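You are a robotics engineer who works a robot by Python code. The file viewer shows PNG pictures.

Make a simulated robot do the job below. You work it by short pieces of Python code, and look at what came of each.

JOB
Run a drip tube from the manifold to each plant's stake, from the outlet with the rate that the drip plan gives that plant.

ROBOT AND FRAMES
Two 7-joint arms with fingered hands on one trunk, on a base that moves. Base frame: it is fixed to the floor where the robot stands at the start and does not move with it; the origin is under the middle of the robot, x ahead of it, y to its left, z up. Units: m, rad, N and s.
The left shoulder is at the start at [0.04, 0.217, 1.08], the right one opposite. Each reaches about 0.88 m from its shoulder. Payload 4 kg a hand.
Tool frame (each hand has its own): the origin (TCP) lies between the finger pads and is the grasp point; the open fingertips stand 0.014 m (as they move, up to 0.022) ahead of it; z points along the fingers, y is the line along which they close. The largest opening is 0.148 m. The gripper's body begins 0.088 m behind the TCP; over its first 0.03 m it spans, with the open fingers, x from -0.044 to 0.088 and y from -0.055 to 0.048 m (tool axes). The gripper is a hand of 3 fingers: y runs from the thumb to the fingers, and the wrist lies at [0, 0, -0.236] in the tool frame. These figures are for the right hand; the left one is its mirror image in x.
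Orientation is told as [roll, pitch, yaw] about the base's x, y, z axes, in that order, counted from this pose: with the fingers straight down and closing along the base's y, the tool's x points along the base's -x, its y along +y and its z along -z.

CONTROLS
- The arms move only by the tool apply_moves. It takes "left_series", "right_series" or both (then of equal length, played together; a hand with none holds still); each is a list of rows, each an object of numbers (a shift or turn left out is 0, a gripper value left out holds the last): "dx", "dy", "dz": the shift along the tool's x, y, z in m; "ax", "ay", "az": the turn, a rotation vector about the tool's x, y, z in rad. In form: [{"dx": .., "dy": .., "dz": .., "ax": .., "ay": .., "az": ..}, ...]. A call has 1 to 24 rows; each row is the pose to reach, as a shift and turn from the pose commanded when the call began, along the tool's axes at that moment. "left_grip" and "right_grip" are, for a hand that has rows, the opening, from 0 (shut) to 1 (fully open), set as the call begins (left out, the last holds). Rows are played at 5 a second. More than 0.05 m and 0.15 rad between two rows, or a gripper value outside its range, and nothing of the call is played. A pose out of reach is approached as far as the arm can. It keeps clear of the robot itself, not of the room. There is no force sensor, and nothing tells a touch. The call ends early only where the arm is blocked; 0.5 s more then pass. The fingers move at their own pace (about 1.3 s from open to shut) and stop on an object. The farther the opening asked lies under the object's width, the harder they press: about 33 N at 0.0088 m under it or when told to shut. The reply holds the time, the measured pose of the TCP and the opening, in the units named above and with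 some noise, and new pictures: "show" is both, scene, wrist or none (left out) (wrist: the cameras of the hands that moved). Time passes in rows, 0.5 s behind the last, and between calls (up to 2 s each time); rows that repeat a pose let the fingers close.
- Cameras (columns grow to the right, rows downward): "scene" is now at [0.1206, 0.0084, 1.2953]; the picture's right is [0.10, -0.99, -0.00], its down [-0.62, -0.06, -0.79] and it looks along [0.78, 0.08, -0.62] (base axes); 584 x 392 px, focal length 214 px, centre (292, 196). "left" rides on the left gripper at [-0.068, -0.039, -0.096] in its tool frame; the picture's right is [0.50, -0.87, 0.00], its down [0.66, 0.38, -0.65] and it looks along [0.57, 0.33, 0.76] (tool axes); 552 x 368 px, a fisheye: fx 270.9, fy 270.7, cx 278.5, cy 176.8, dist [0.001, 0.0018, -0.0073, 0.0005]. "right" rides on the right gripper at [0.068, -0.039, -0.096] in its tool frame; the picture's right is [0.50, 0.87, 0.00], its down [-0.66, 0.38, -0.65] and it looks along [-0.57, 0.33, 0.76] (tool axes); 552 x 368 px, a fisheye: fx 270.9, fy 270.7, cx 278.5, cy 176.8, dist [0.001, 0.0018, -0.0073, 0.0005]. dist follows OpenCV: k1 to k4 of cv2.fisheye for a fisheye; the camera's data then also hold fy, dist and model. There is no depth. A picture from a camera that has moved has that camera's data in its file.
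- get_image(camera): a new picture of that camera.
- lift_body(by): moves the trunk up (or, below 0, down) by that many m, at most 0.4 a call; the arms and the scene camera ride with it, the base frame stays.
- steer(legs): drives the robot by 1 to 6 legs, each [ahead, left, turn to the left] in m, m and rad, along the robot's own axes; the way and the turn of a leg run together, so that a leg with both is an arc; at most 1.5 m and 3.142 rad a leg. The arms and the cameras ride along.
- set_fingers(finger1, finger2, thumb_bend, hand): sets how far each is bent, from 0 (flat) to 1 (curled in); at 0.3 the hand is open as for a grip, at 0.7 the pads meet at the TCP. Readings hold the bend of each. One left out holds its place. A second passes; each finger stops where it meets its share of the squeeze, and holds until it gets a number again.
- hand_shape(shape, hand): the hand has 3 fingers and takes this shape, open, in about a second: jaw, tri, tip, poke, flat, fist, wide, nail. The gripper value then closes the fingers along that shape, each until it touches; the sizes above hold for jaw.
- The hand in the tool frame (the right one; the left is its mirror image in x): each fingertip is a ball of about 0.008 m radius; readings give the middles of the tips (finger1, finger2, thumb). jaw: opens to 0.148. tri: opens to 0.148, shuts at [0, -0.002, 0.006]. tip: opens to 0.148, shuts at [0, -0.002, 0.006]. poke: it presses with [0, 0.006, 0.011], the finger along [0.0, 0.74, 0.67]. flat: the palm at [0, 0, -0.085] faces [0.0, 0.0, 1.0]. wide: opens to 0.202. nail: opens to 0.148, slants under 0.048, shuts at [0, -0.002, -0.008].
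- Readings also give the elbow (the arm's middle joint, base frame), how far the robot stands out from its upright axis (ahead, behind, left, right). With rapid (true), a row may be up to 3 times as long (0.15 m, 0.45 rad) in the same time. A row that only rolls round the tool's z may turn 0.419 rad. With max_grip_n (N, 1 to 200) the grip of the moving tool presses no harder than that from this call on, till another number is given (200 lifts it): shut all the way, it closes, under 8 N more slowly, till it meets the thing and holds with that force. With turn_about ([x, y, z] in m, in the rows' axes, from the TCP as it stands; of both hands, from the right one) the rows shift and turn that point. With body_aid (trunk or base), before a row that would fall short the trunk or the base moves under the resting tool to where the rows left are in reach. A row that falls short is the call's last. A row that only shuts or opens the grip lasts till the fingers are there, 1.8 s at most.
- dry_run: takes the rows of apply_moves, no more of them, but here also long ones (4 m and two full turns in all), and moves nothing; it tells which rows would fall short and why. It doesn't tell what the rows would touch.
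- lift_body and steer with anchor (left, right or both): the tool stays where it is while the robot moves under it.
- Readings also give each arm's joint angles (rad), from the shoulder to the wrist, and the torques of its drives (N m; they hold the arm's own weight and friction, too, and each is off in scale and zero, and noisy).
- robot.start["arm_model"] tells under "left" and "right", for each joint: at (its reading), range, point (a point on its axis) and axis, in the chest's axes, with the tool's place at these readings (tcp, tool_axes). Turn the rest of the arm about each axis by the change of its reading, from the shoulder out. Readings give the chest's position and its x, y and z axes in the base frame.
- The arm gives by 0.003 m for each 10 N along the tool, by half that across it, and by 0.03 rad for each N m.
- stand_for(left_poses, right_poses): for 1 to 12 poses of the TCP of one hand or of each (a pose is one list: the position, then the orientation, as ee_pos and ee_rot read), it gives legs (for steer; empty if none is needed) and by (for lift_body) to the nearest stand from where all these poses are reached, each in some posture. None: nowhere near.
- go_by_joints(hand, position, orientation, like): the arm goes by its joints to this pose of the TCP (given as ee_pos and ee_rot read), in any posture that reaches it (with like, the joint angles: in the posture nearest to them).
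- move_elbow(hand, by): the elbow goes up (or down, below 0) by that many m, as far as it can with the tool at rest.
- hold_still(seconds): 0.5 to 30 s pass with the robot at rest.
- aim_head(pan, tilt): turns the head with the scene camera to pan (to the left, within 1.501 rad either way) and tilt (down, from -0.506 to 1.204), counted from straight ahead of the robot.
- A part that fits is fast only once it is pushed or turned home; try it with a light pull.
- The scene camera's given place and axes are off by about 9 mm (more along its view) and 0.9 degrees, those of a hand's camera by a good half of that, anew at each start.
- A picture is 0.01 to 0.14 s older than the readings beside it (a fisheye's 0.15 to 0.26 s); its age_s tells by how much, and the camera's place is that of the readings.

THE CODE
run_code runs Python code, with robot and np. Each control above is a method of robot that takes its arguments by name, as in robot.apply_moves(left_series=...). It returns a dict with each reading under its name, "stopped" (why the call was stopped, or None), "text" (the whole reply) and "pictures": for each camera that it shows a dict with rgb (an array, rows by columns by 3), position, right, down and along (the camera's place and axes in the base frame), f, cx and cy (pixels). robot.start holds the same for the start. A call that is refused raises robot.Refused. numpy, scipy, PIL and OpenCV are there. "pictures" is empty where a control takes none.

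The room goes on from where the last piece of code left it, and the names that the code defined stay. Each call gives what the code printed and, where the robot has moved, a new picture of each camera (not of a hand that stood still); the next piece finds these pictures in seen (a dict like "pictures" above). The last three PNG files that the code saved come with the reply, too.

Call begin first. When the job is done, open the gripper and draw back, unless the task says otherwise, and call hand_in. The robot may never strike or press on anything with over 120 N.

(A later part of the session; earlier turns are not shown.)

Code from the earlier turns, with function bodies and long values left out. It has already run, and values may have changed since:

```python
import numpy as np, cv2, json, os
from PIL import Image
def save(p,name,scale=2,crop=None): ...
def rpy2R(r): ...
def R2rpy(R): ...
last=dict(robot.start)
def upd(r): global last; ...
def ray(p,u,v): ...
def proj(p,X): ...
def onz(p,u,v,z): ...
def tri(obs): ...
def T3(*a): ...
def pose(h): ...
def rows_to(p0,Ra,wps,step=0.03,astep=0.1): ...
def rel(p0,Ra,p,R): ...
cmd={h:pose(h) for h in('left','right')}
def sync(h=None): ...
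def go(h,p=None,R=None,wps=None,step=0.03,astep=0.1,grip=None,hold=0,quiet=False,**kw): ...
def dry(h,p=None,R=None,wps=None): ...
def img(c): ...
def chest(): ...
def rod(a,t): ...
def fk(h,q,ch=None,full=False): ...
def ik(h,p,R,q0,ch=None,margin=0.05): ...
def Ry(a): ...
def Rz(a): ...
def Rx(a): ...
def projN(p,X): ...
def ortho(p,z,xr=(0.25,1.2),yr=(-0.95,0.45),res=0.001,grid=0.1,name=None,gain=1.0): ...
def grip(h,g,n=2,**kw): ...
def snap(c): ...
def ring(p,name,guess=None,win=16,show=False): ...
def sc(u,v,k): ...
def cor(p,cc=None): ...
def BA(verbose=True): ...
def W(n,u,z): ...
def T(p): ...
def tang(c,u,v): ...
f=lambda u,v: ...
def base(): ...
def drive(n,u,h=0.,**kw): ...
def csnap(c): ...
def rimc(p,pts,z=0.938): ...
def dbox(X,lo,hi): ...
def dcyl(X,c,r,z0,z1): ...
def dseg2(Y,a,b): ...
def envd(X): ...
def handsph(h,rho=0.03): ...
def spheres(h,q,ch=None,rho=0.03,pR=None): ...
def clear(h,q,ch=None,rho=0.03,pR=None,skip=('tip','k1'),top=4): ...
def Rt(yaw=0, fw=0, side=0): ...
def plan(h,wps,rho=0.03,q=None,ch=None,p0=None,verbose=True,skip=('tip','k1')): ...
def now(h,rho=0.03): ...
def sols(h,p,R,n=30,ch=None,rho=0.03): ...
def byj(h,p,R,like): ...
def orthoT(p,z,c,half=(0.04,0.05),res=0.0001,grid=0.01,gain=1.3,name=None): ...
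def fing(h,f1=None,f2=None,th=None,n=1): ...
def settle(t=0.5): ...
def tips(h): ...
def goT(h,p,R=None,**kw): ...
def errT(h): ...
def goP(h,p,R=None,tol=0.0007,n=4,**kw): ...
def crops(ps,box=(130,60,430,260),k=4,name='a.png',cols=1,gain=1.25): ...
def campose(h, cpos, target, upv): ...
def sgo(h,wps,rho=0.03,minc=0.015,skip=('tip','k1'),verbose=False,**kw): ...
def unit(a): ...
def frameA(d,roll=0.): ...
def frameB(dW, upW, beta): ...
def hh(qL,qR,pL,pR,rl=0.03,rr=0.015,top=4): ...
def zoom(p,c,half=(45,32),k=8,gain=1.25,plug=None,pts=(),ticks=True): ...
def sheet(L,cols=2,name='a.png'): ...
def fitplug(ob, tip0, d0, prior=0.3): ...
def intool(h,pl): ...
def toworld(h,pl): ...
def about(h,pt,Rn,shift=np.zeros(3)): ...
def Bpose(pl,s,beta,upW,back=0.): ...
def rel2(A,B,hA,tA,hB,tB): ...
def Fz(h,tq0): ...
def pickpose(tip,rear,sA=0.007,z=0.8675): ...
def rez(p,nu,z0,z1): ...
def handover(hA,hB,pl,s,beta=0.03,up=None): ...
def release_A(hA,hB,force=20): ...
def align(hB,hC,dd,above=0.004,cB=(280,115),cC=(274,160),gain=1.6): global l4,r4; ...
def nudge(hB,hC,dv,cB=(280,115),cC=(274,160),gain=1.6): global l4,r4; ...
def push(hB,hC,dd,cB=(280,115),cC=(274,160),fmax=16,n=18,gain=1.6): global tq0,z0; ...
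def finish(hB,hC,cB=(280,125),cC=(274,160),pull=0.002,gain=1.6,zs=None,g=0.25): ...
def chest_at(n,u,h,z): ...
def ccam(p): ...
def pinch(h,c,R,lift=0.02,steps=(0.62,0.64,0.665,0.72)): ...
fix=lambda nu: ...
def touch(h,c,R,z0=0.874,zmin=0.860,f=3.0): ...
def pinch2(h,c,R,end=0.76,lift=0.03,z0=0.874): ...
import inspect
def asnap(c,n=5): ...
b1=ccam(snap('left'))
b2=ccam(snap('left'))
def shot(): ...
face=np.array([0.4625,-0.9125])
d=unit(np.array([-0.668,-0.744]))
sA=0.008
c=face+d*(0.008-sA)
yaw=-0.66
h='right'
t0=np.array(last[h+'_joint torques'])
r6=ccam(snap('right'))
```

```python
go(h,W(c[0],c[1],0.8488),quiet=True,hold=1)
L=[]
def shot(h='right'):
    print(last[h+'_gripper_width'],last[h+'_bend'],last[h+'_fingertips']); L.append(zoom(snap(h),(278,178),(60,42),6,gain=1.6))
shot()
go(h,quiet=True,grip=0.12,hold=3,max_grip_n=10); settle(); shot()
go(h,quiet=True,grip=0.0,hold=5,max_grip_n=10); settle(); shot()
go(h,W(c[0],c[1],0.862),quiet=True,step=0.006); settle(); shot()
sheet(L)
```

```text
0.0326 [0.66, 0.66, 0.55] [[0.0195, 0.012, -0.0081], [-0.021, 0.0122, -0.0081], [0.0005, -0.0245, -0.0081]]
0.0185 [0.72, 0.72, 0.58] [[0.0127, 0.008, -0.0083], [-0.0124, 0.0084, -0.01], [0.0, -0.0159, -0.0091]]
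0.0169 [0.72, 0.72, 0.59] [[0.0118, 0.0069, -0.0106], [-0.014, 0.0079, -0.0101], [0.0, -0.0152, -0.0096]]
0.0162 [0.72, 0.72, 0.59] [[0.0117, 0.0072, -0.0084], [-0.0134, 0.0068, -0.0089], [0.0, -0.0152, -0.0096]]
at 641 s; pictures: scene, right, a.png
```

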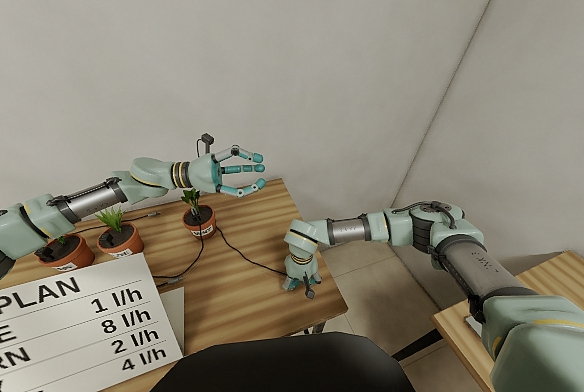

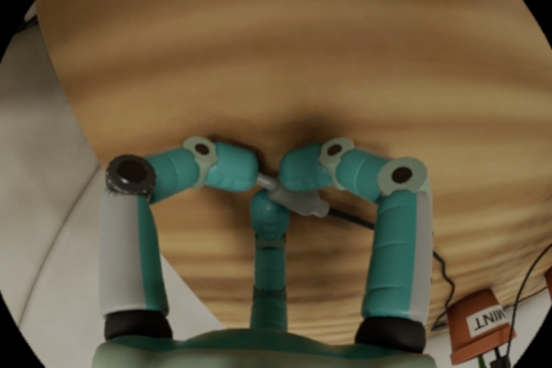

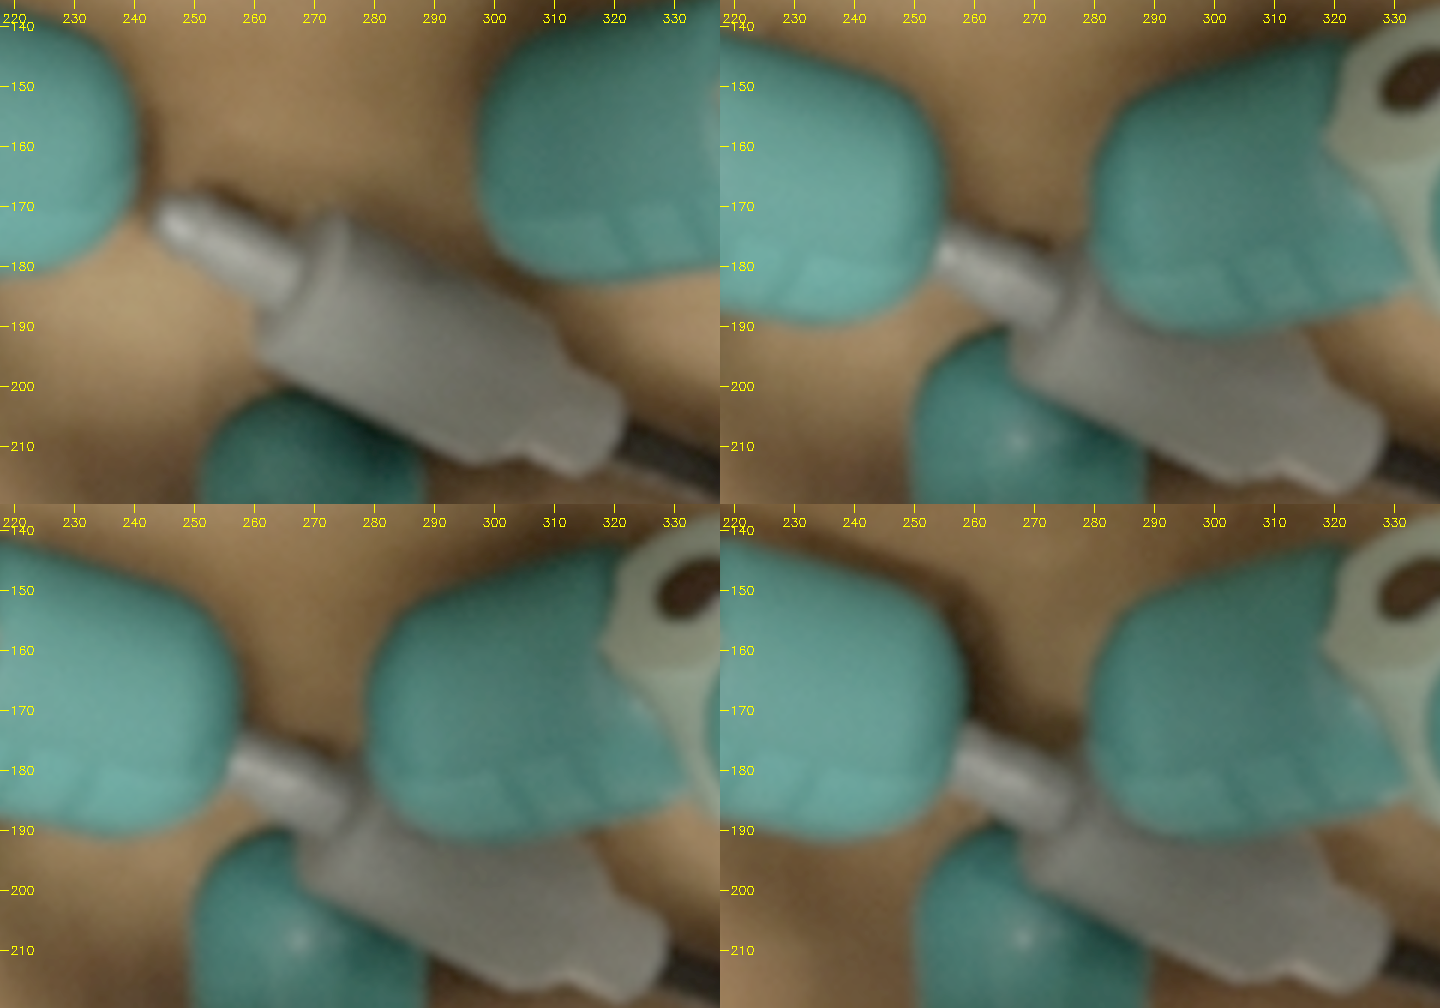

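```python
L=[]
go(h,W(c[0],c[1],0.885),quiet=True,step=0.008); settle(); shot()
settle(8); shot()
go(h,quiet=True,grip=0.0,hold=3,max_grip_n=20); settle(1); shot()
settle(6); shot()
sheet(L)
```

```text
0.0157 [0.72, 0.72, 0.59] [[0.0137, 0.0062, -0.0089], [-0.0129, 0.0079, -0.0095], [-0.0002, -0.0153, -0.0089]]
0.0164 [0.72, 0.72, 0.59] [[0.0124, 0.0067, -0.0083], [-0.0124, 0.0084, -0.0099], [-0.0003, -0.0144, -0.0095]]
0.0148 [0.73, 0.72, 0.6] [[0.0118, 0.0082, -0.0104], [-0.0118, 0.0072, -0.0098], [0.0006, -0.0138, -0.0101]]
0.0153 [0.73, 0.73, 0.6] [[0.0118, 0.0082, -0.0104], [-0.0119, 0.0074, -0.0097], [-0.0004, -0.0132, -0.0091]]
at 659 s; pictures: scene, right, a.png
```

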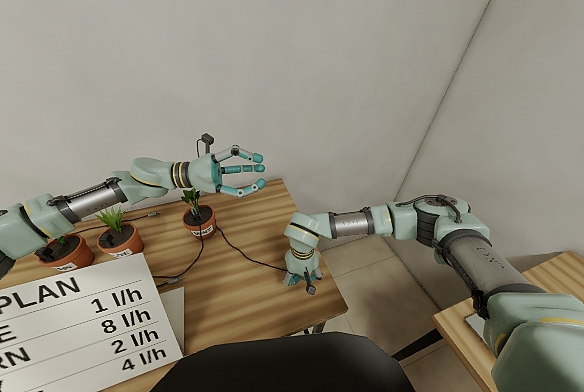

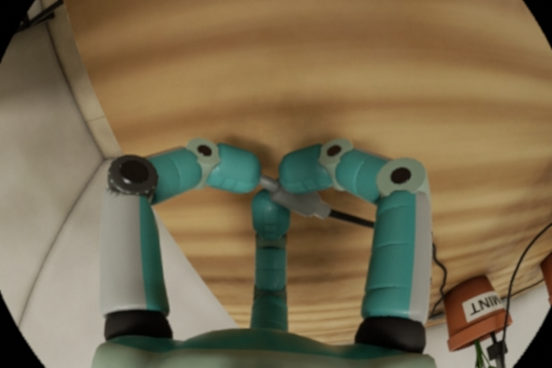

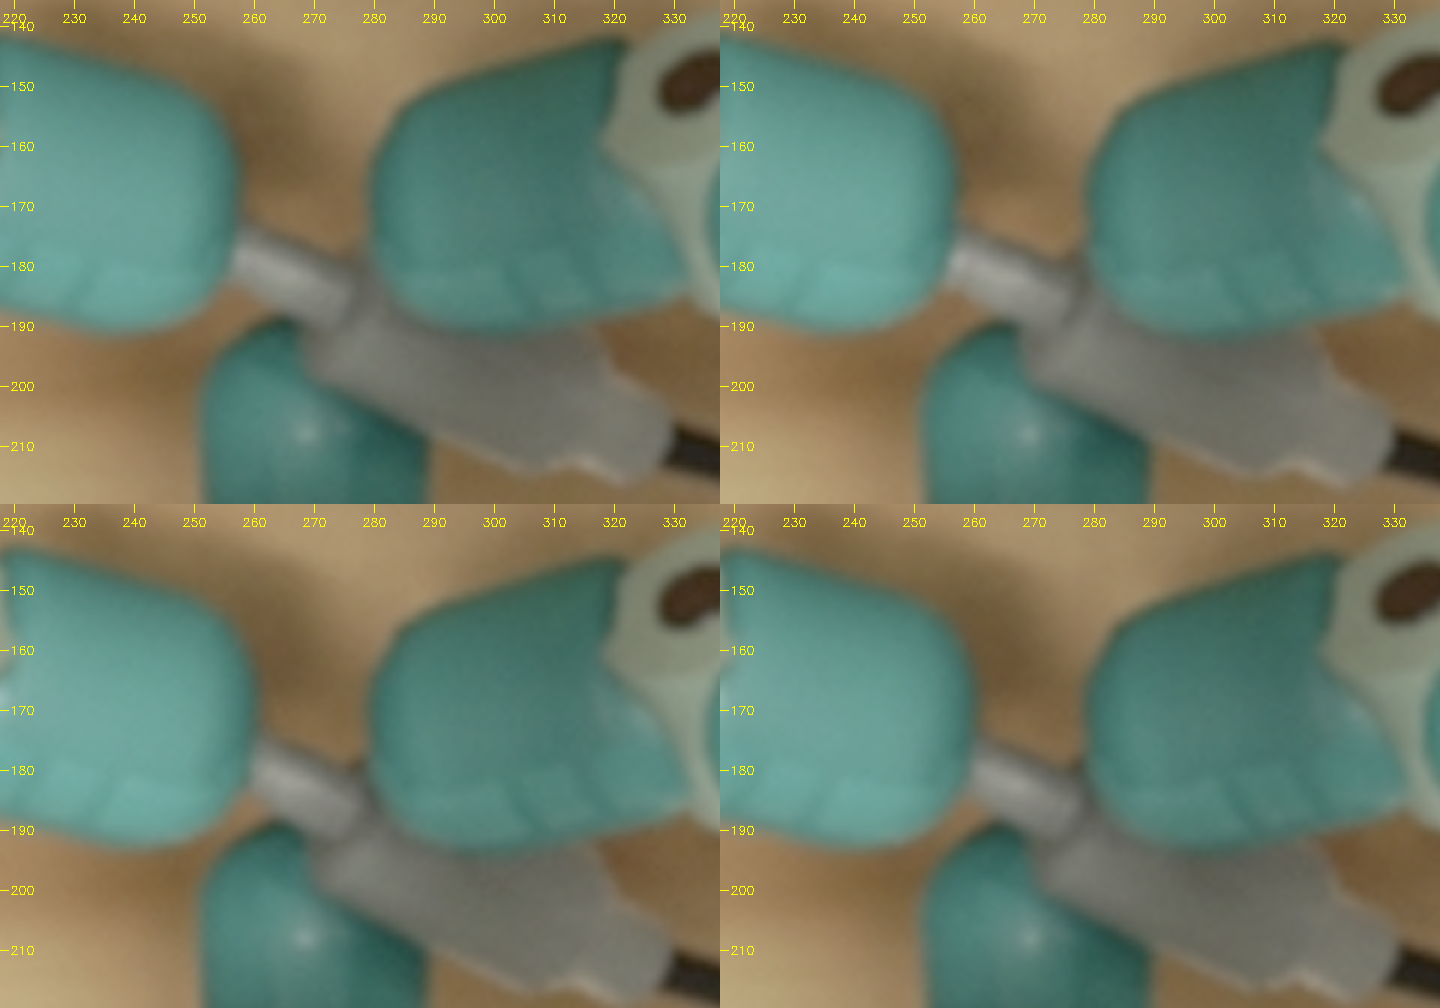

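```python
L=[]
RA=frameA([-0.12,-0.98,-0.1]); H=np.array([0.60,-0.83,1.20])
dW=-RA[:,1]; RB=frameB(dW,-RA[:,2],0.05)
sgo('left',[(W(*H)+RA[:,2]*(-0.01)+RA[:,1]*0.10+[0,0,0.01],RB)])
sgo('right',[(W(0.49,-0.89,0.98),Rt(-0.5))],step=0.015); settle(); shot()
sgo('right',[(W(0.55,-0.87,1.1),Rt(-0.3))],step=0.015); settle(); shot()
sheet(L)
```

```text
left [ 0.6127 -0.7329  1.2325] err [ 0.0008 -0.0007  0.0025] q [1.415, 1.033, -1.517, 1.682, -0.473, 0.92, -1.765] way (0.07, 'sign', 'elbow') now (0.107, 'sign', 'fore2')
right [ 0.4914 -0.8901  0.9798] err [ 0.0014 -0.0001 -0.0002] q [1.4, 0.346, -1.691, 1.808, -2.306, 1.73, 2.775] way (0.084, 'table', 'k2') now (0.155, 'table', 'k2')
0.0152 [0.73, 0.73, 0.6] [[0.0118, 0.0082, -0.0104], [-0.0119, 0.0074, -0.0097], [-0.0004, -0.0132, -0.0091]]
right [ 0.5502 -0.8694  1.1004] err [0.0002 0.0006 0.0004] q [1.642, 0.234, -1.632, 1.587, -2.091, 1.847, 2.389] way (0.179, 'table', 'k2') now (0.254, 'sign', 'k2')
0.015 [0.73, 0.72, 0.6] [[0.0119, 0.0072, -0.0097], [-0.0119, 0.0074, -0.0097], [-0.0001, -0.013, -0.0094]]
at 666 s; pictures: scene, right, left, a.png
```

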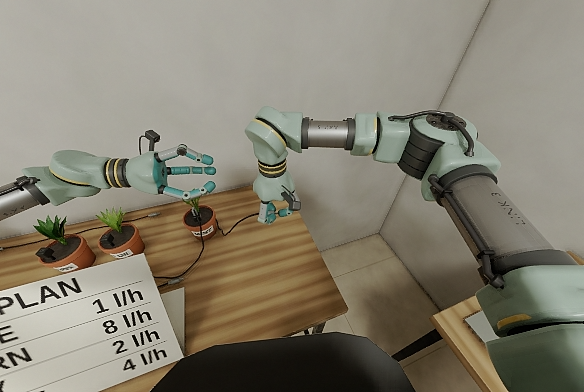

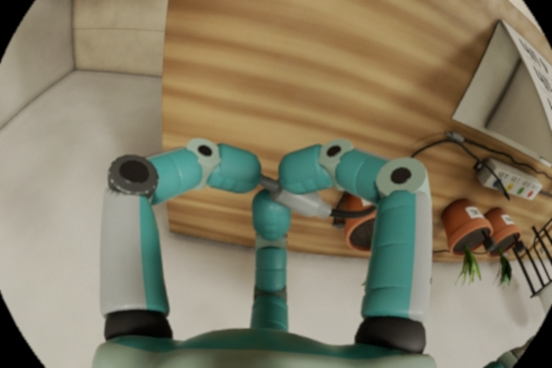

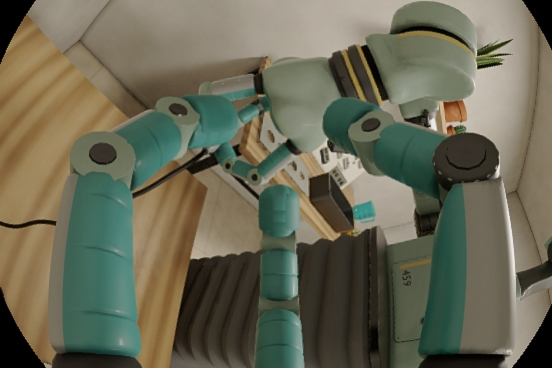

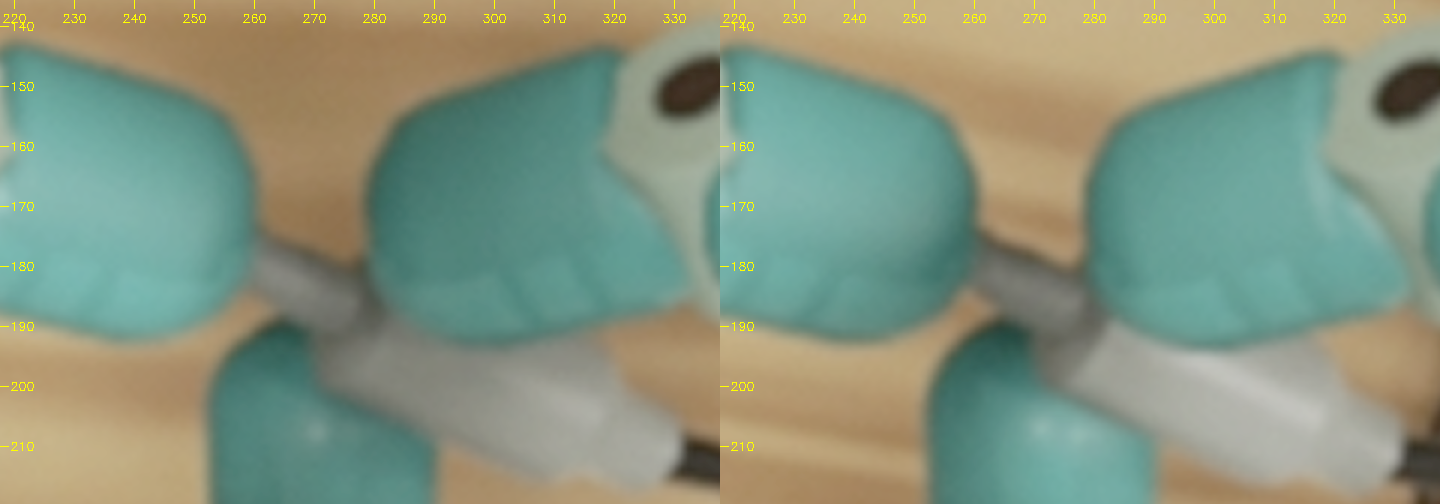

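```python
sgo('right',[(W(*H),RA)],step=0.015); settle()
a=ccam(snap('right')); b=ccam(snap('left'))
pA,RA=cmd['right']
pl=(pA+RA@np.array([0,-0.007,-0.010]),-RA[:,1])
print(last['right_fingertips'],proj(b,pl[0]-0.045*pl[1]))
cb=proj(b,pl[0]-0.03*pl[1])
sheet([zoom(a,(295,190),(45,32),8,gain=1.4,plug=pl),zoom(b,cb,(45,32),8,gain=1.6,plug=pl),zoom(a,(295,190),(45,32),8,gain=1.4),zoom(b,cb,(45,32),8,gain=1.6)])
```

```text
right [ 0.5988 -0.8298  1.1983] err [-0.0012  0.0002 -0.0017] q [1.794, 0.11, -1.569, 1.276, -1.936, 1.902, 2.007] way (0.249, 'sign', 'k2') now (0.255, 'sign', 'k2')
[[0.0119, 0.0071, -0.0102], [-0.0119, 0.0074, -0.0097], [-0.0001, -0.013, -0.0094]] [269.8576  99.963 ]
at 671 s; pictures: scene, right, a.png
```

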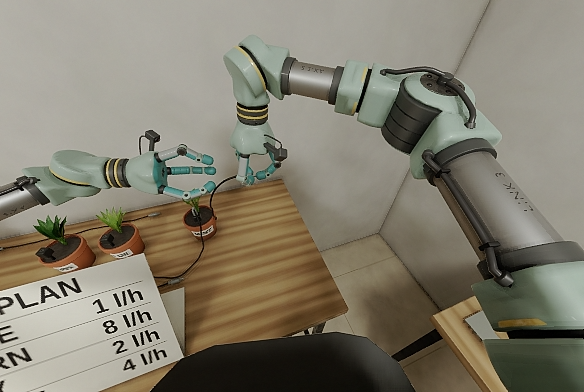

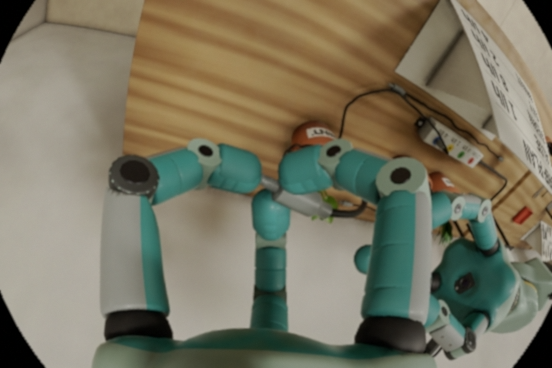

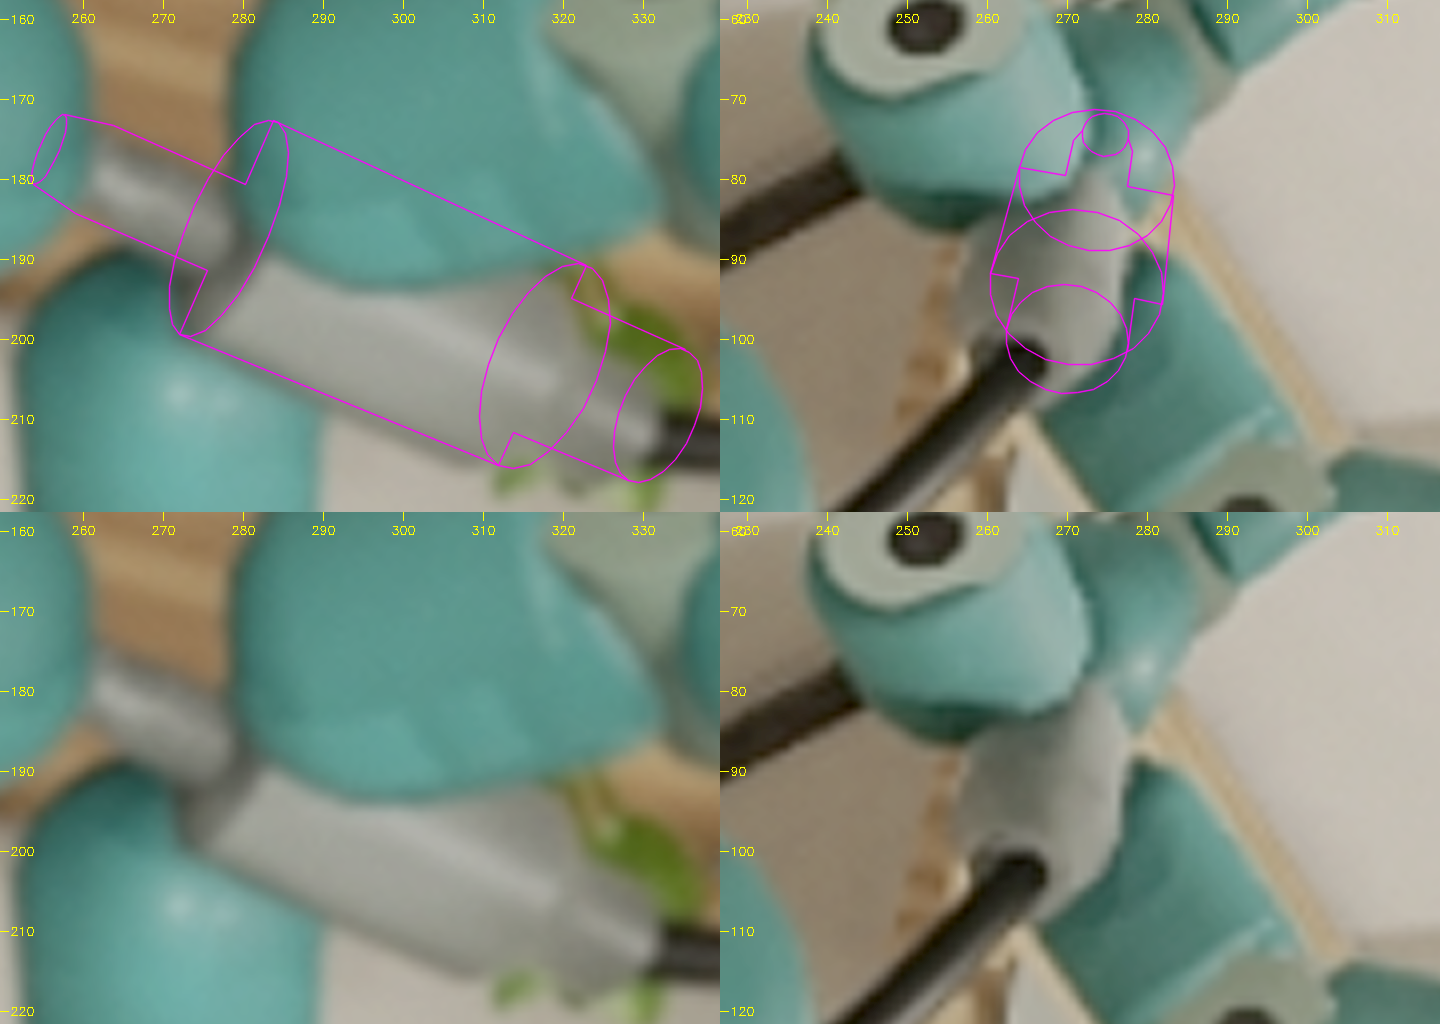

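```python
def approach(hA,hB,pl,s,beta=0.08,grip=0.22):
    global a,b1,b2
    up=np.cross(cmd[hA][1][:,0],pl[1]); up*=np.sign(up[2])
    pB,RB=Bpose(pl,s,beta,up)
    sgo(hB,[(pB-RB[:,2]*0.03,RB)],step=0.015,grip=grip,max_grip_n=10); settle(); b2=ccam(snap(hB))
    sgo(hB,[(pB,RB)],step=0.007); settle(); b1=ccam(snap(hB)); a=ccam(snap(hA))
    print('rear px',proj(b1,pl[0]-0.045*pl[1]),proj(b2,pl[0]-0.045*pl[1]),last[hA+'_fingertips'])
    ca=proj(a,pl[0]-0.022*pl[1])
    sheet([zoom(a,ca,(45,32),8,gain=1.4,plug=pl),zoom(b1,(276,150),(45,32),8,gain=1.7,plug=pl),zoom(b2,(276,118),(45,32),8,gain=1.7,plug=pl),zoom(b1,(276,150),(45,32),8,gain=1.7)])
pl=fitplug([(a,0,257,177.5),(a,0.012,277.5,187.5),(a,0.045,327,209.5),(b,0.045,264.3,103),(b,0.0355,267,95.5)],*pl)
print(RA.T@(pl[0]-pA),RA.T@pl[1])
approach('right','left',pl,0.030)
```

```text
res [-0.4  0.4  0.8 -0.8  2.6 -2.  -0.2 -2.8 -0.2 -1.8]
[-0.0003 -0.0063 -0.0105] [ 0.034  -0.9963 -0.0787]
left [ 0.613  -0.7658  1.2132] err [ 0.0019 -0.0034 -0.001 ] q [1.33, 0.949, -1.475, 1.639, -0.44, 0.913, -1.845] way (0.081, 'sign', 'fore2') now (0.08, 'sign', 'fore2')
left [ 0.6063 -0.7907  1.211 ] err [-0.0002  0.0011 -0.0002] q [1.325, 0.899, -1.473, 1.658, -0.438, 0.831, -1.803] way (0.077, 'sign', 'fore2') now (0.077, 'sign', 'fore2')
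rear px [277.8597 155.9677] [278.5953 120.7481] [[0.0109, 0.0076, -0.0091], [-0.0119, 0.0074, -0.0097], [-0.0001, -0.013, -0.0094]]
at 678 s; pictures: scene, left, a.png
```

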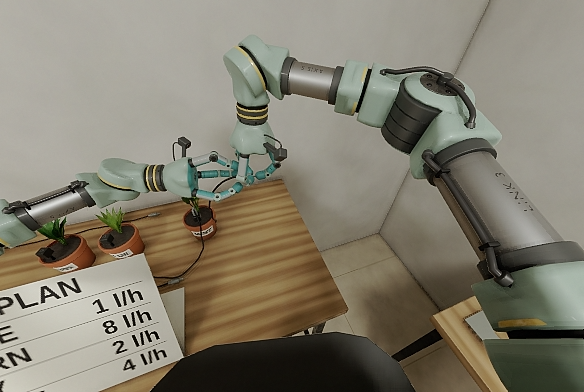

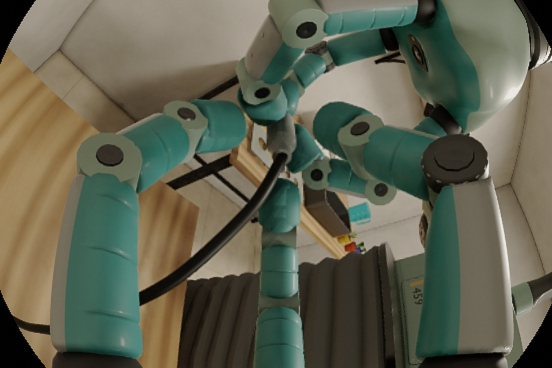

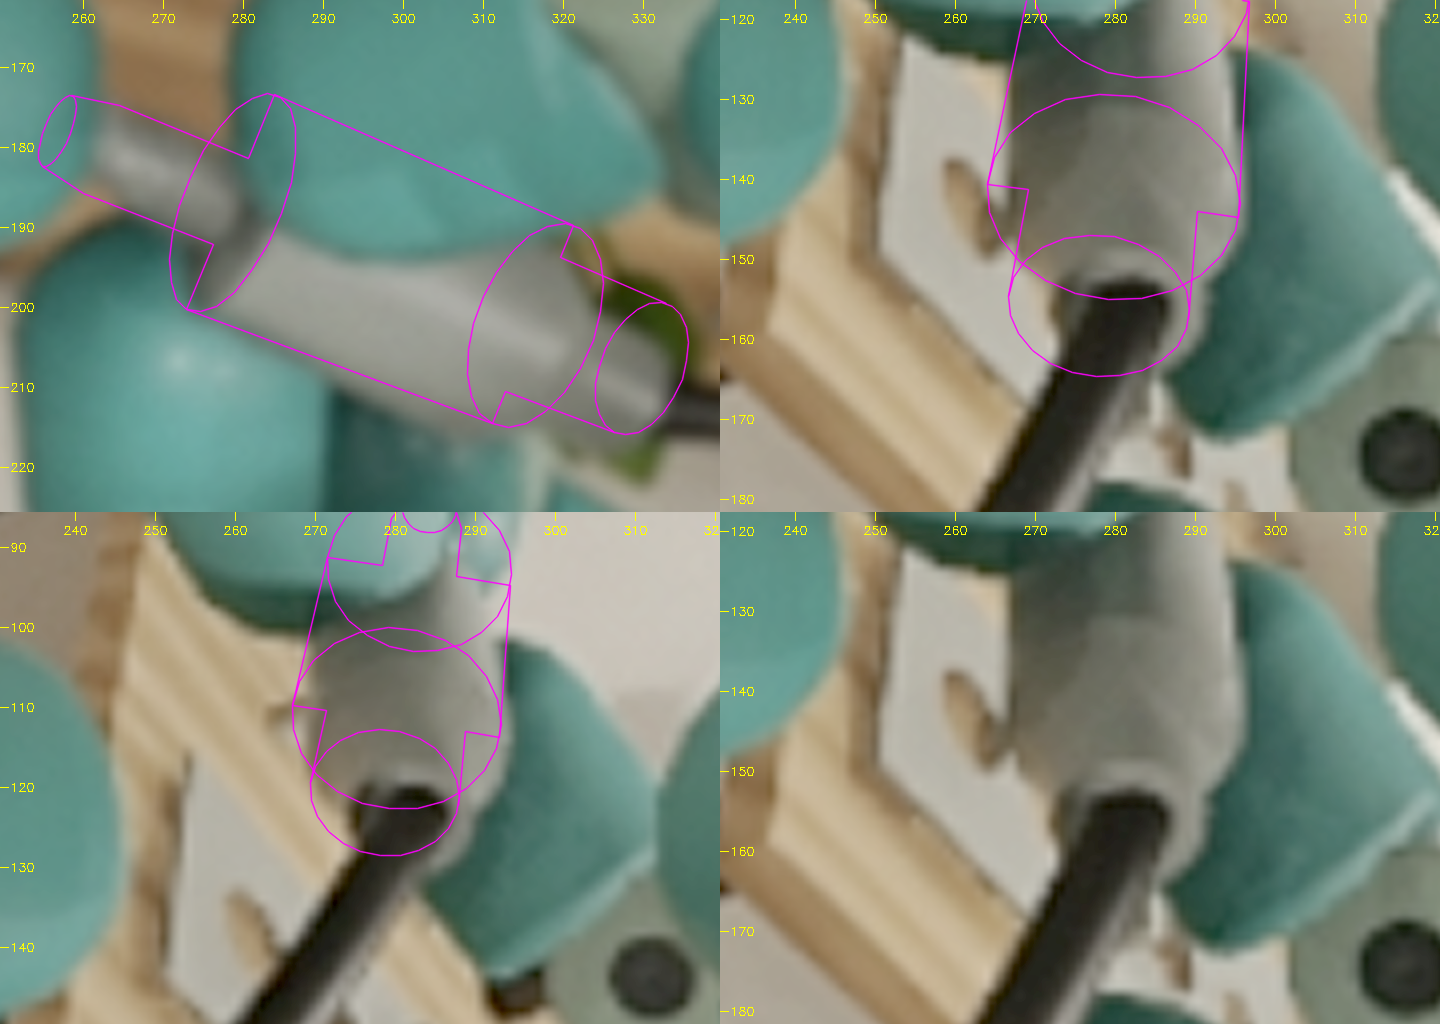

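```python
def regrip(hA,hB,pl,s,beta=0.08,force=10):
    up=np.cross(cmd[hA][1][:,0],pl[1]); up*=np.sign(up[2])
    pB,RB=Bpose(pl,s,beta,up); print('shift in tool',cmd[hB][1].T@(pB-cmd[hB][0]))
    sgo(hB,[(pB,RB)],step=0.005); settle(); b5=ccam(snap(hB))
    go(hB,quiet=True,grip=0.12,hold=2,max_grip_n=force)
    go(hB,quiet=True,grip=0.0,hold=6); settle(1); print(last[hB+'_fingertips'],last[hB+'_gripper_width'],last[hA+'_fingertips'])
    b7=ccam(snap(hB));a7=ccam(snap(hA))
    sheet([zoom(b5,(276,150),(45,32),8,plug=pl,gain=1.7),zoom(b7,(276,150),(45,32),8,gain=1.7),zoom(a7,proj(a7,pl[0]-0.022*pl[1]),(45,32),8,plug=pl,gain=1.5)])
pl=fitplug([(a,0,257.5,178),(a,0.012,278,188),(a,0.045,328,210),(b1,0.045,282,156.5),(b2,0.045,282,123.5),(b1,0.0355,281.7,143),(b1,0.012,281.5,116)],*pl)
pB,RB=cmd['left']; print(RB.T@(pl[0]-0.045*pl[1]-pB),RB.T@pl[1])
regrip('right','left',pl,0.030)
```

```text
res [-0.9  0.1  0.5 -0.7  3.4 -0.8 -0.5 -0.1 -0.4 -2.5 -0.1 -0.2  0.3 -0.2]
[ 0.0006 -0.0012  0.0004] [-0.0349 -0.0246  0.9991]
shift in tool [ 0.0006 -0.0014 -0.0005]
left [ 0.6061 -0.7917  1.2125] err [ 0.0001 -0.0003 -0.0002] q [1.384, 0.918, -1.524, 1.712, -0.471, 0.744, -1.696] way (0.091, 'sign', 'fore2') now (0.091, 'sign', 'fore2')
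[[-0.0075, 0.0049, 0.0073], [0.0095, 0.0059, 0.0074], [-0.0002, -0.008, 0.006]] 0.0002 [[0.0109, 0.0079, -0.009], [-0.0121, 0.0079, -0.0098], [-0.0001, -0.013, -0.0094]]
at 683 s; pictures: scene, left, a.png
```

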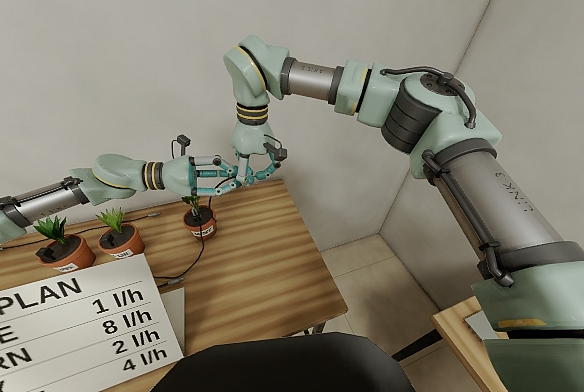

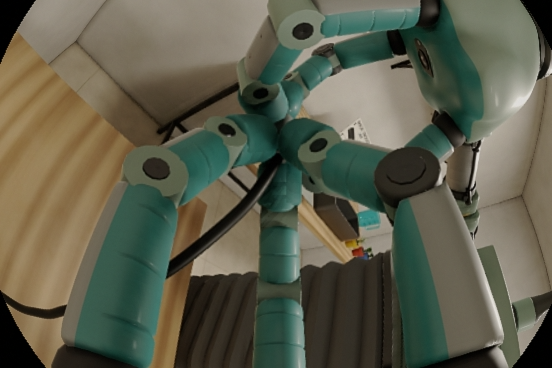

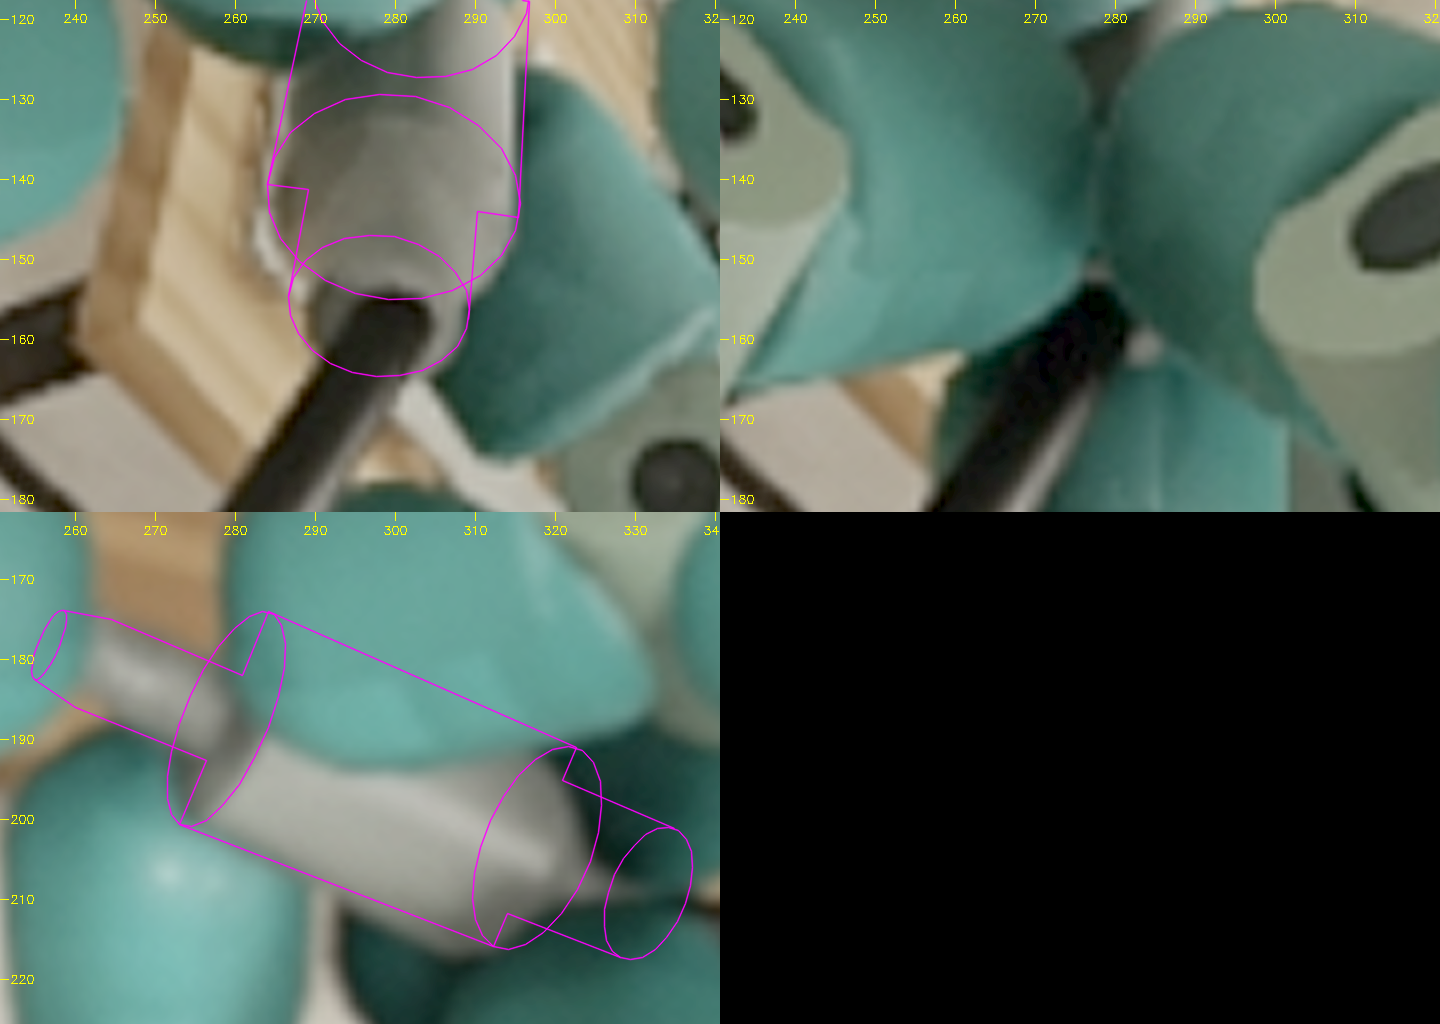

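```python
go('left',quiet=True,grip=0.14,hold=3); settle(); print(last['left_fingertips'],last['right_fingertips'])
regrip('right','left',pl,0.0215)
```

```text
[[-0.0169, 0.0092, 0.0056], [0.016, 0.0083, 0.0053], [-0.0003, -0.0186, 0.0057]] [[0.0117, 0.0077, -0.0084], [-0.011, 0.0072, -0.0101], [0.0002, -0.0121, -0.0098]]
shift in tool [ 0.     -0.0007  0.0085]
left [ 0.6056 -0.8012  1.2122] err [ 0.0006 -0.0014  0.0002] q [1.382, 0.899, -1.525, 1.71, -0.471, 0.724, -1.686] way (0.09, 'sign', 'fore2') now (0.09, 'sign', 'fore2')
[[-0.0114, 0.0054, 0.0067], [0.0115, 0.0072, 0.0059], [0.0006, -0.0106, 0.0062]] 0.0092 [[0.0104, 0.008, -0.0087], [-0.0116, 0.0065, -0.0095], [0.0002, -0.0121, -0.0098]]
at 691 s; pictures: scene, left, a.png
```

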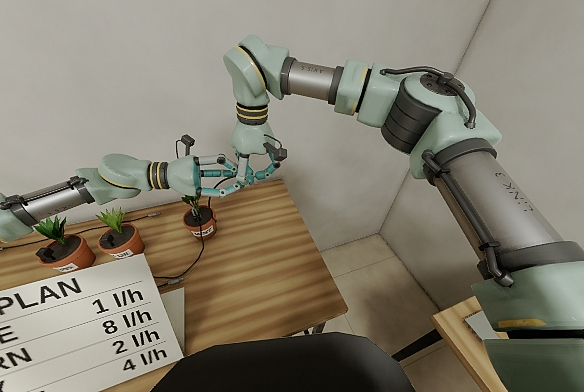

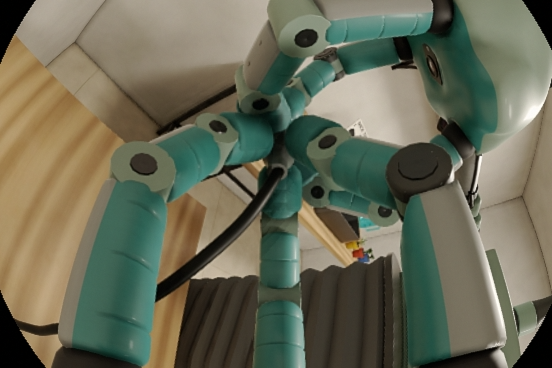

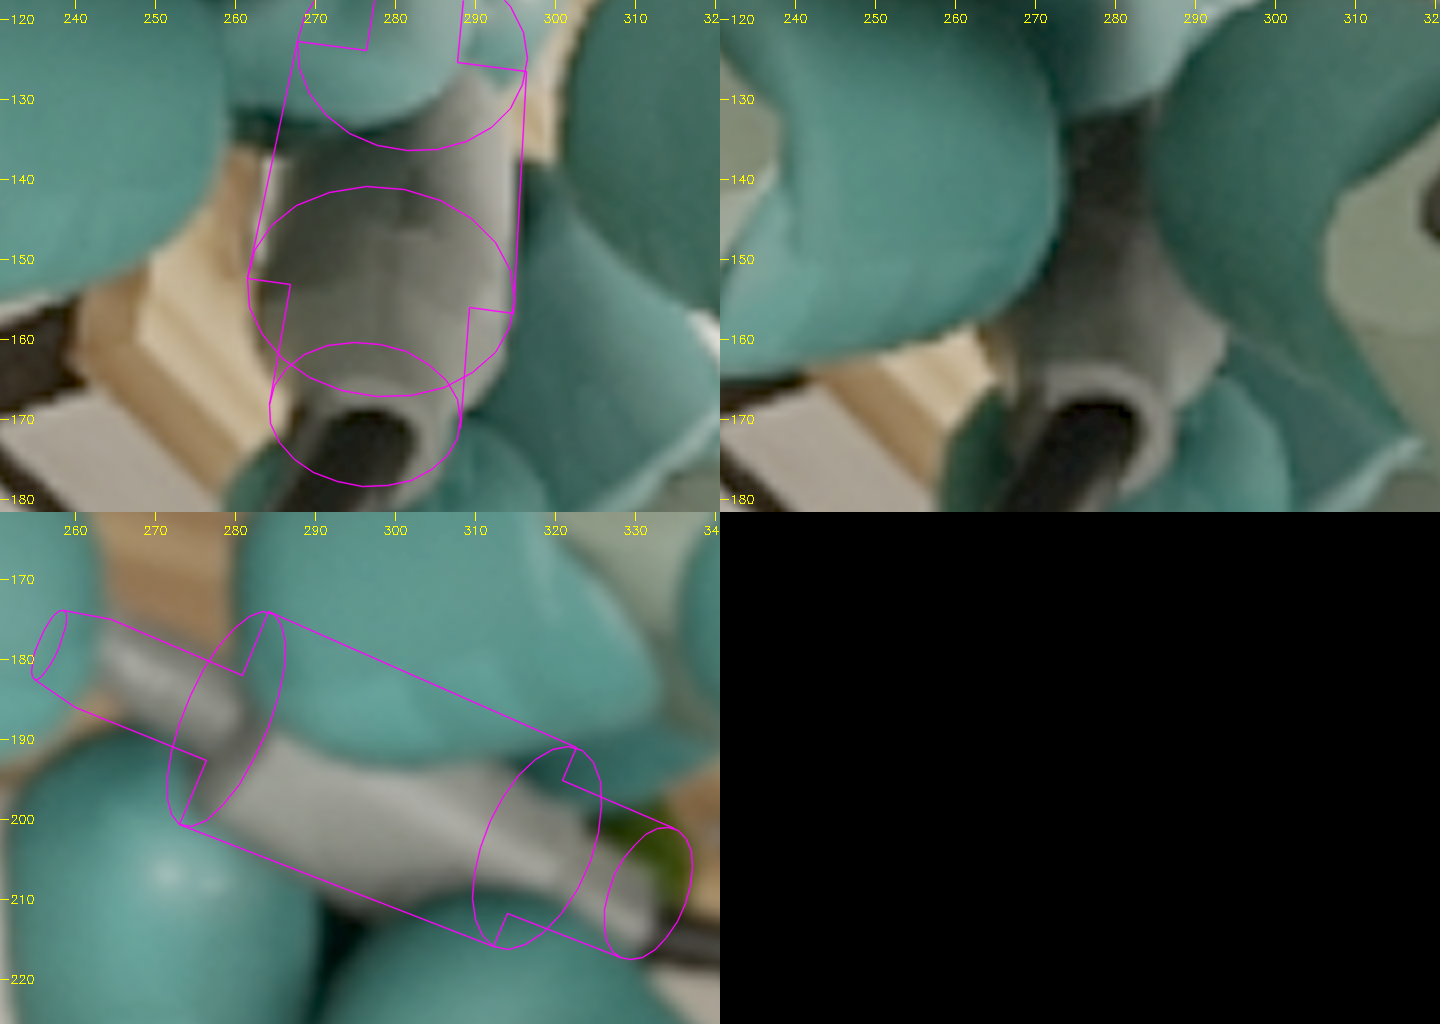

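```python
def release_N(hA,hB,force=22):
    go(hB,quiet=True,grip=0.0,hold=3,max_grip_n=force); settle(1); print(last[hB+'_fingertips'],last[hB+'_gripper_width'])
    go(hA,quiet=True,grip=0.2,hold=3); settle(); print(last[hB+'_fingertips'],last[hB+'_gripper_width'],last[hA+'_fingertips'])
    p,R=cmd[hA]
    sgo(hA,[(p-R[:,2]*0.03-R[:,1]*0.004,R),(p-R[:,2]*0.045-R[:,1]*0.03,R)],rho=0.05,step=0.012)
    go(hA,quiet=True,grip=0.6,hold=3); settle(); print(last[hB+'_fingertips'],last[hB+'_gripper_width'])
    return ccam(snap(hA)),ccam(snap(hB))
v,l=release_N('right','left')
sheet([zoom(v,proj(v,pl[0]-0.02*pl[1]),(45,32),8,plug=pl,gain=1.5),zoom(l,(278,135),(45,32),8,plug=pl,gain=1.5),zoom(v,proj(v,pl[0]-0.02*pl[1]),(45,32),8,gain=1.5),zoom(l,(278,135),(45,32),8,gain=1.5)])
```

```text
[[-0.0094, 0.006, 0.0056], [0.0115, 0.0072, 0.0059], [-0.0002, -0.01, 0.005]] 0.0104
[[-0.0094, 0.006, 0.0056], [0.0115, 0.0072, 0.0059], [-0.0002, -0.01, 0.005]] 0.0105 [[0.0197, 0.0105, -0.0085], [-0.0198, 0.0124, -0.0087], [0.0, -0.0239, -0.0079]]
right [ 0.5939 -0.8662  1.2395] err [-0.002  -0.0021 -0.0022] q [1.871, 0.18, -1.574, 1.281, -1.895, 1.967, 1.922] way (0.262, 'sign', 'k2') now (0.302, 'sign', 'k2')
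[[-0.0094, 0.006, 0.0056], [0.0115, 0.0072, 0.0059], [-0.0002, -0.01, 0.005]] 0.0097
at 700 s; pictures: scene, right, a.png
```

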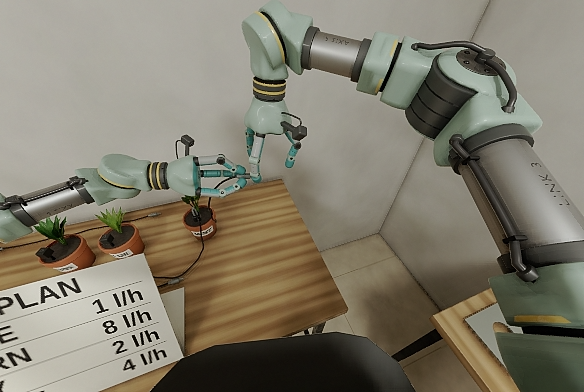

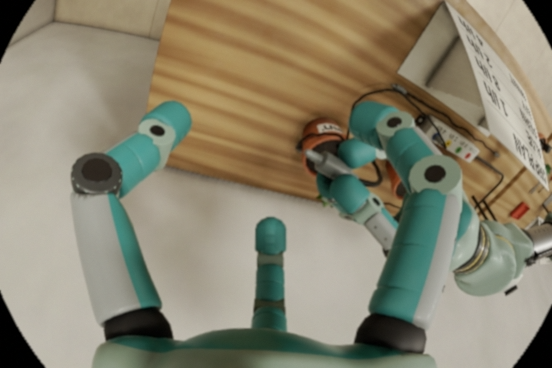

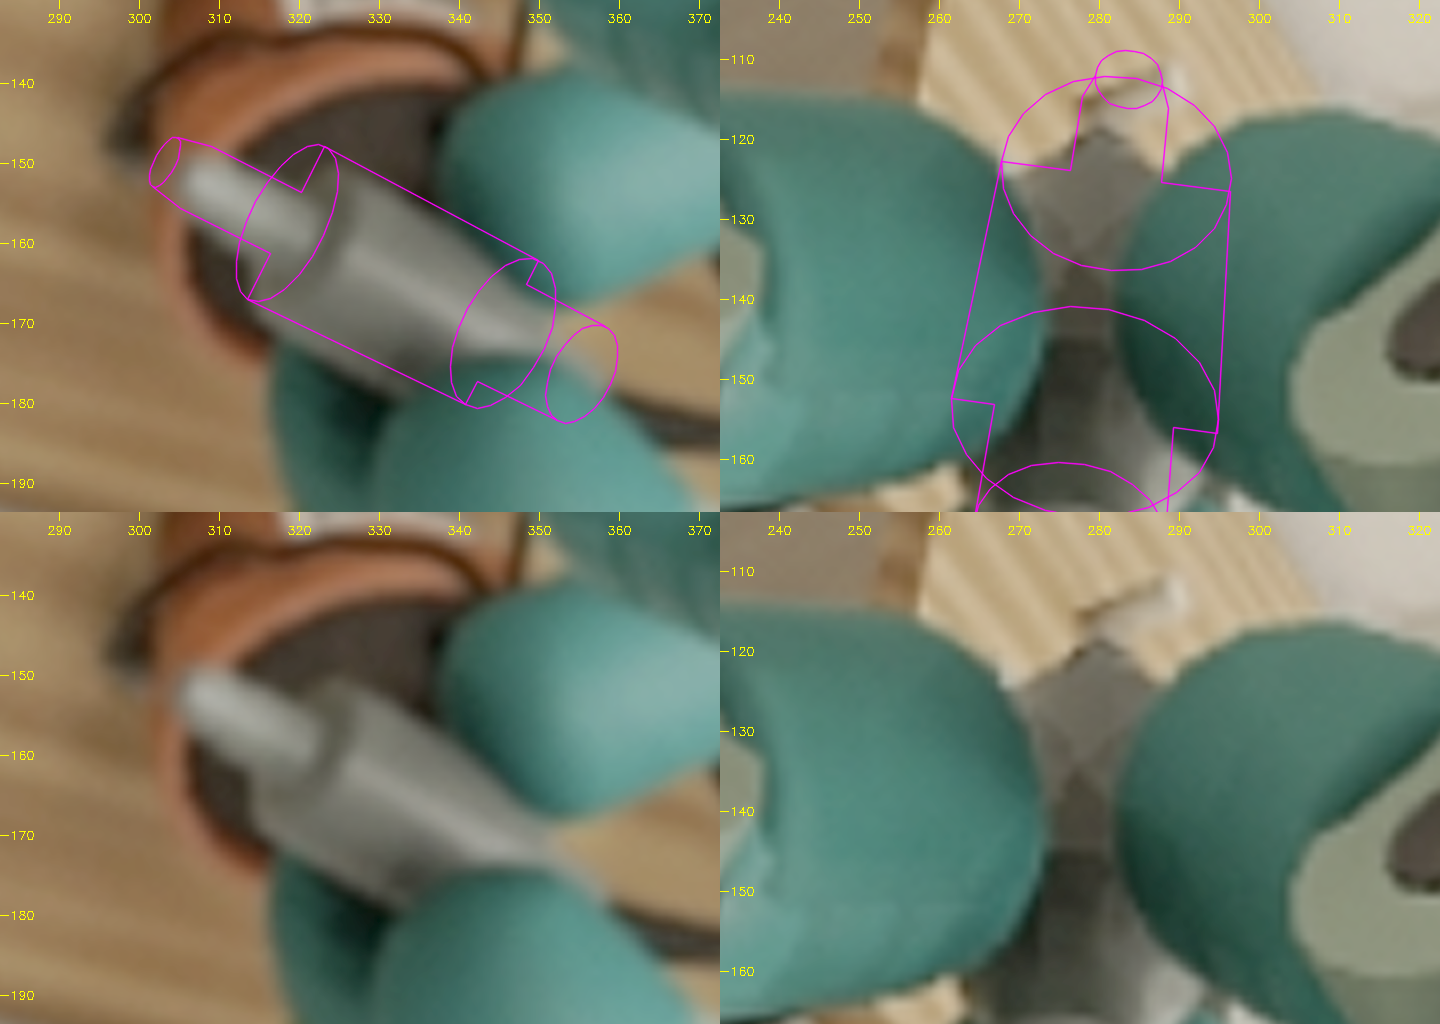

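```python
plB=fitplug([(v,0,306.5,152),(v,0.012,321,159.3),(v,None,338,168.5),(l,0,280,122),(l,0.045,277,171.5)],*pl)
pB,RB=cmd['left']; plL=(RB.T@(plB[0]-pB),RB.T@plB[1]); print(plL)
sheet([zoom(v,proj(v,pl[0]-0.02*pl[1]),(45,32),8,plug=plB,gain=1.5),zoom(l,(278,147),(45,32),8,plug=plB,gain=1.7)])
Image.fromarray(v['rgb']).resize((1380,920),Image.BICUBIC).save('b.png')
s=csnap('scene'); Image.fromarray(zoom(s,(200,230),(120,80),5,ticks=False)).save('c.png')
```

```text
res [ 2.  -2.1  1.8 -0.3 -0.4 -0.6 -3.1 -0.1 -0.1]
(array([0.0004, 0.    , 0.0334]), array([0.0516, 0.0145, 0.9986]))
at 700 s; pictures: a.png, b.png, c.png
```

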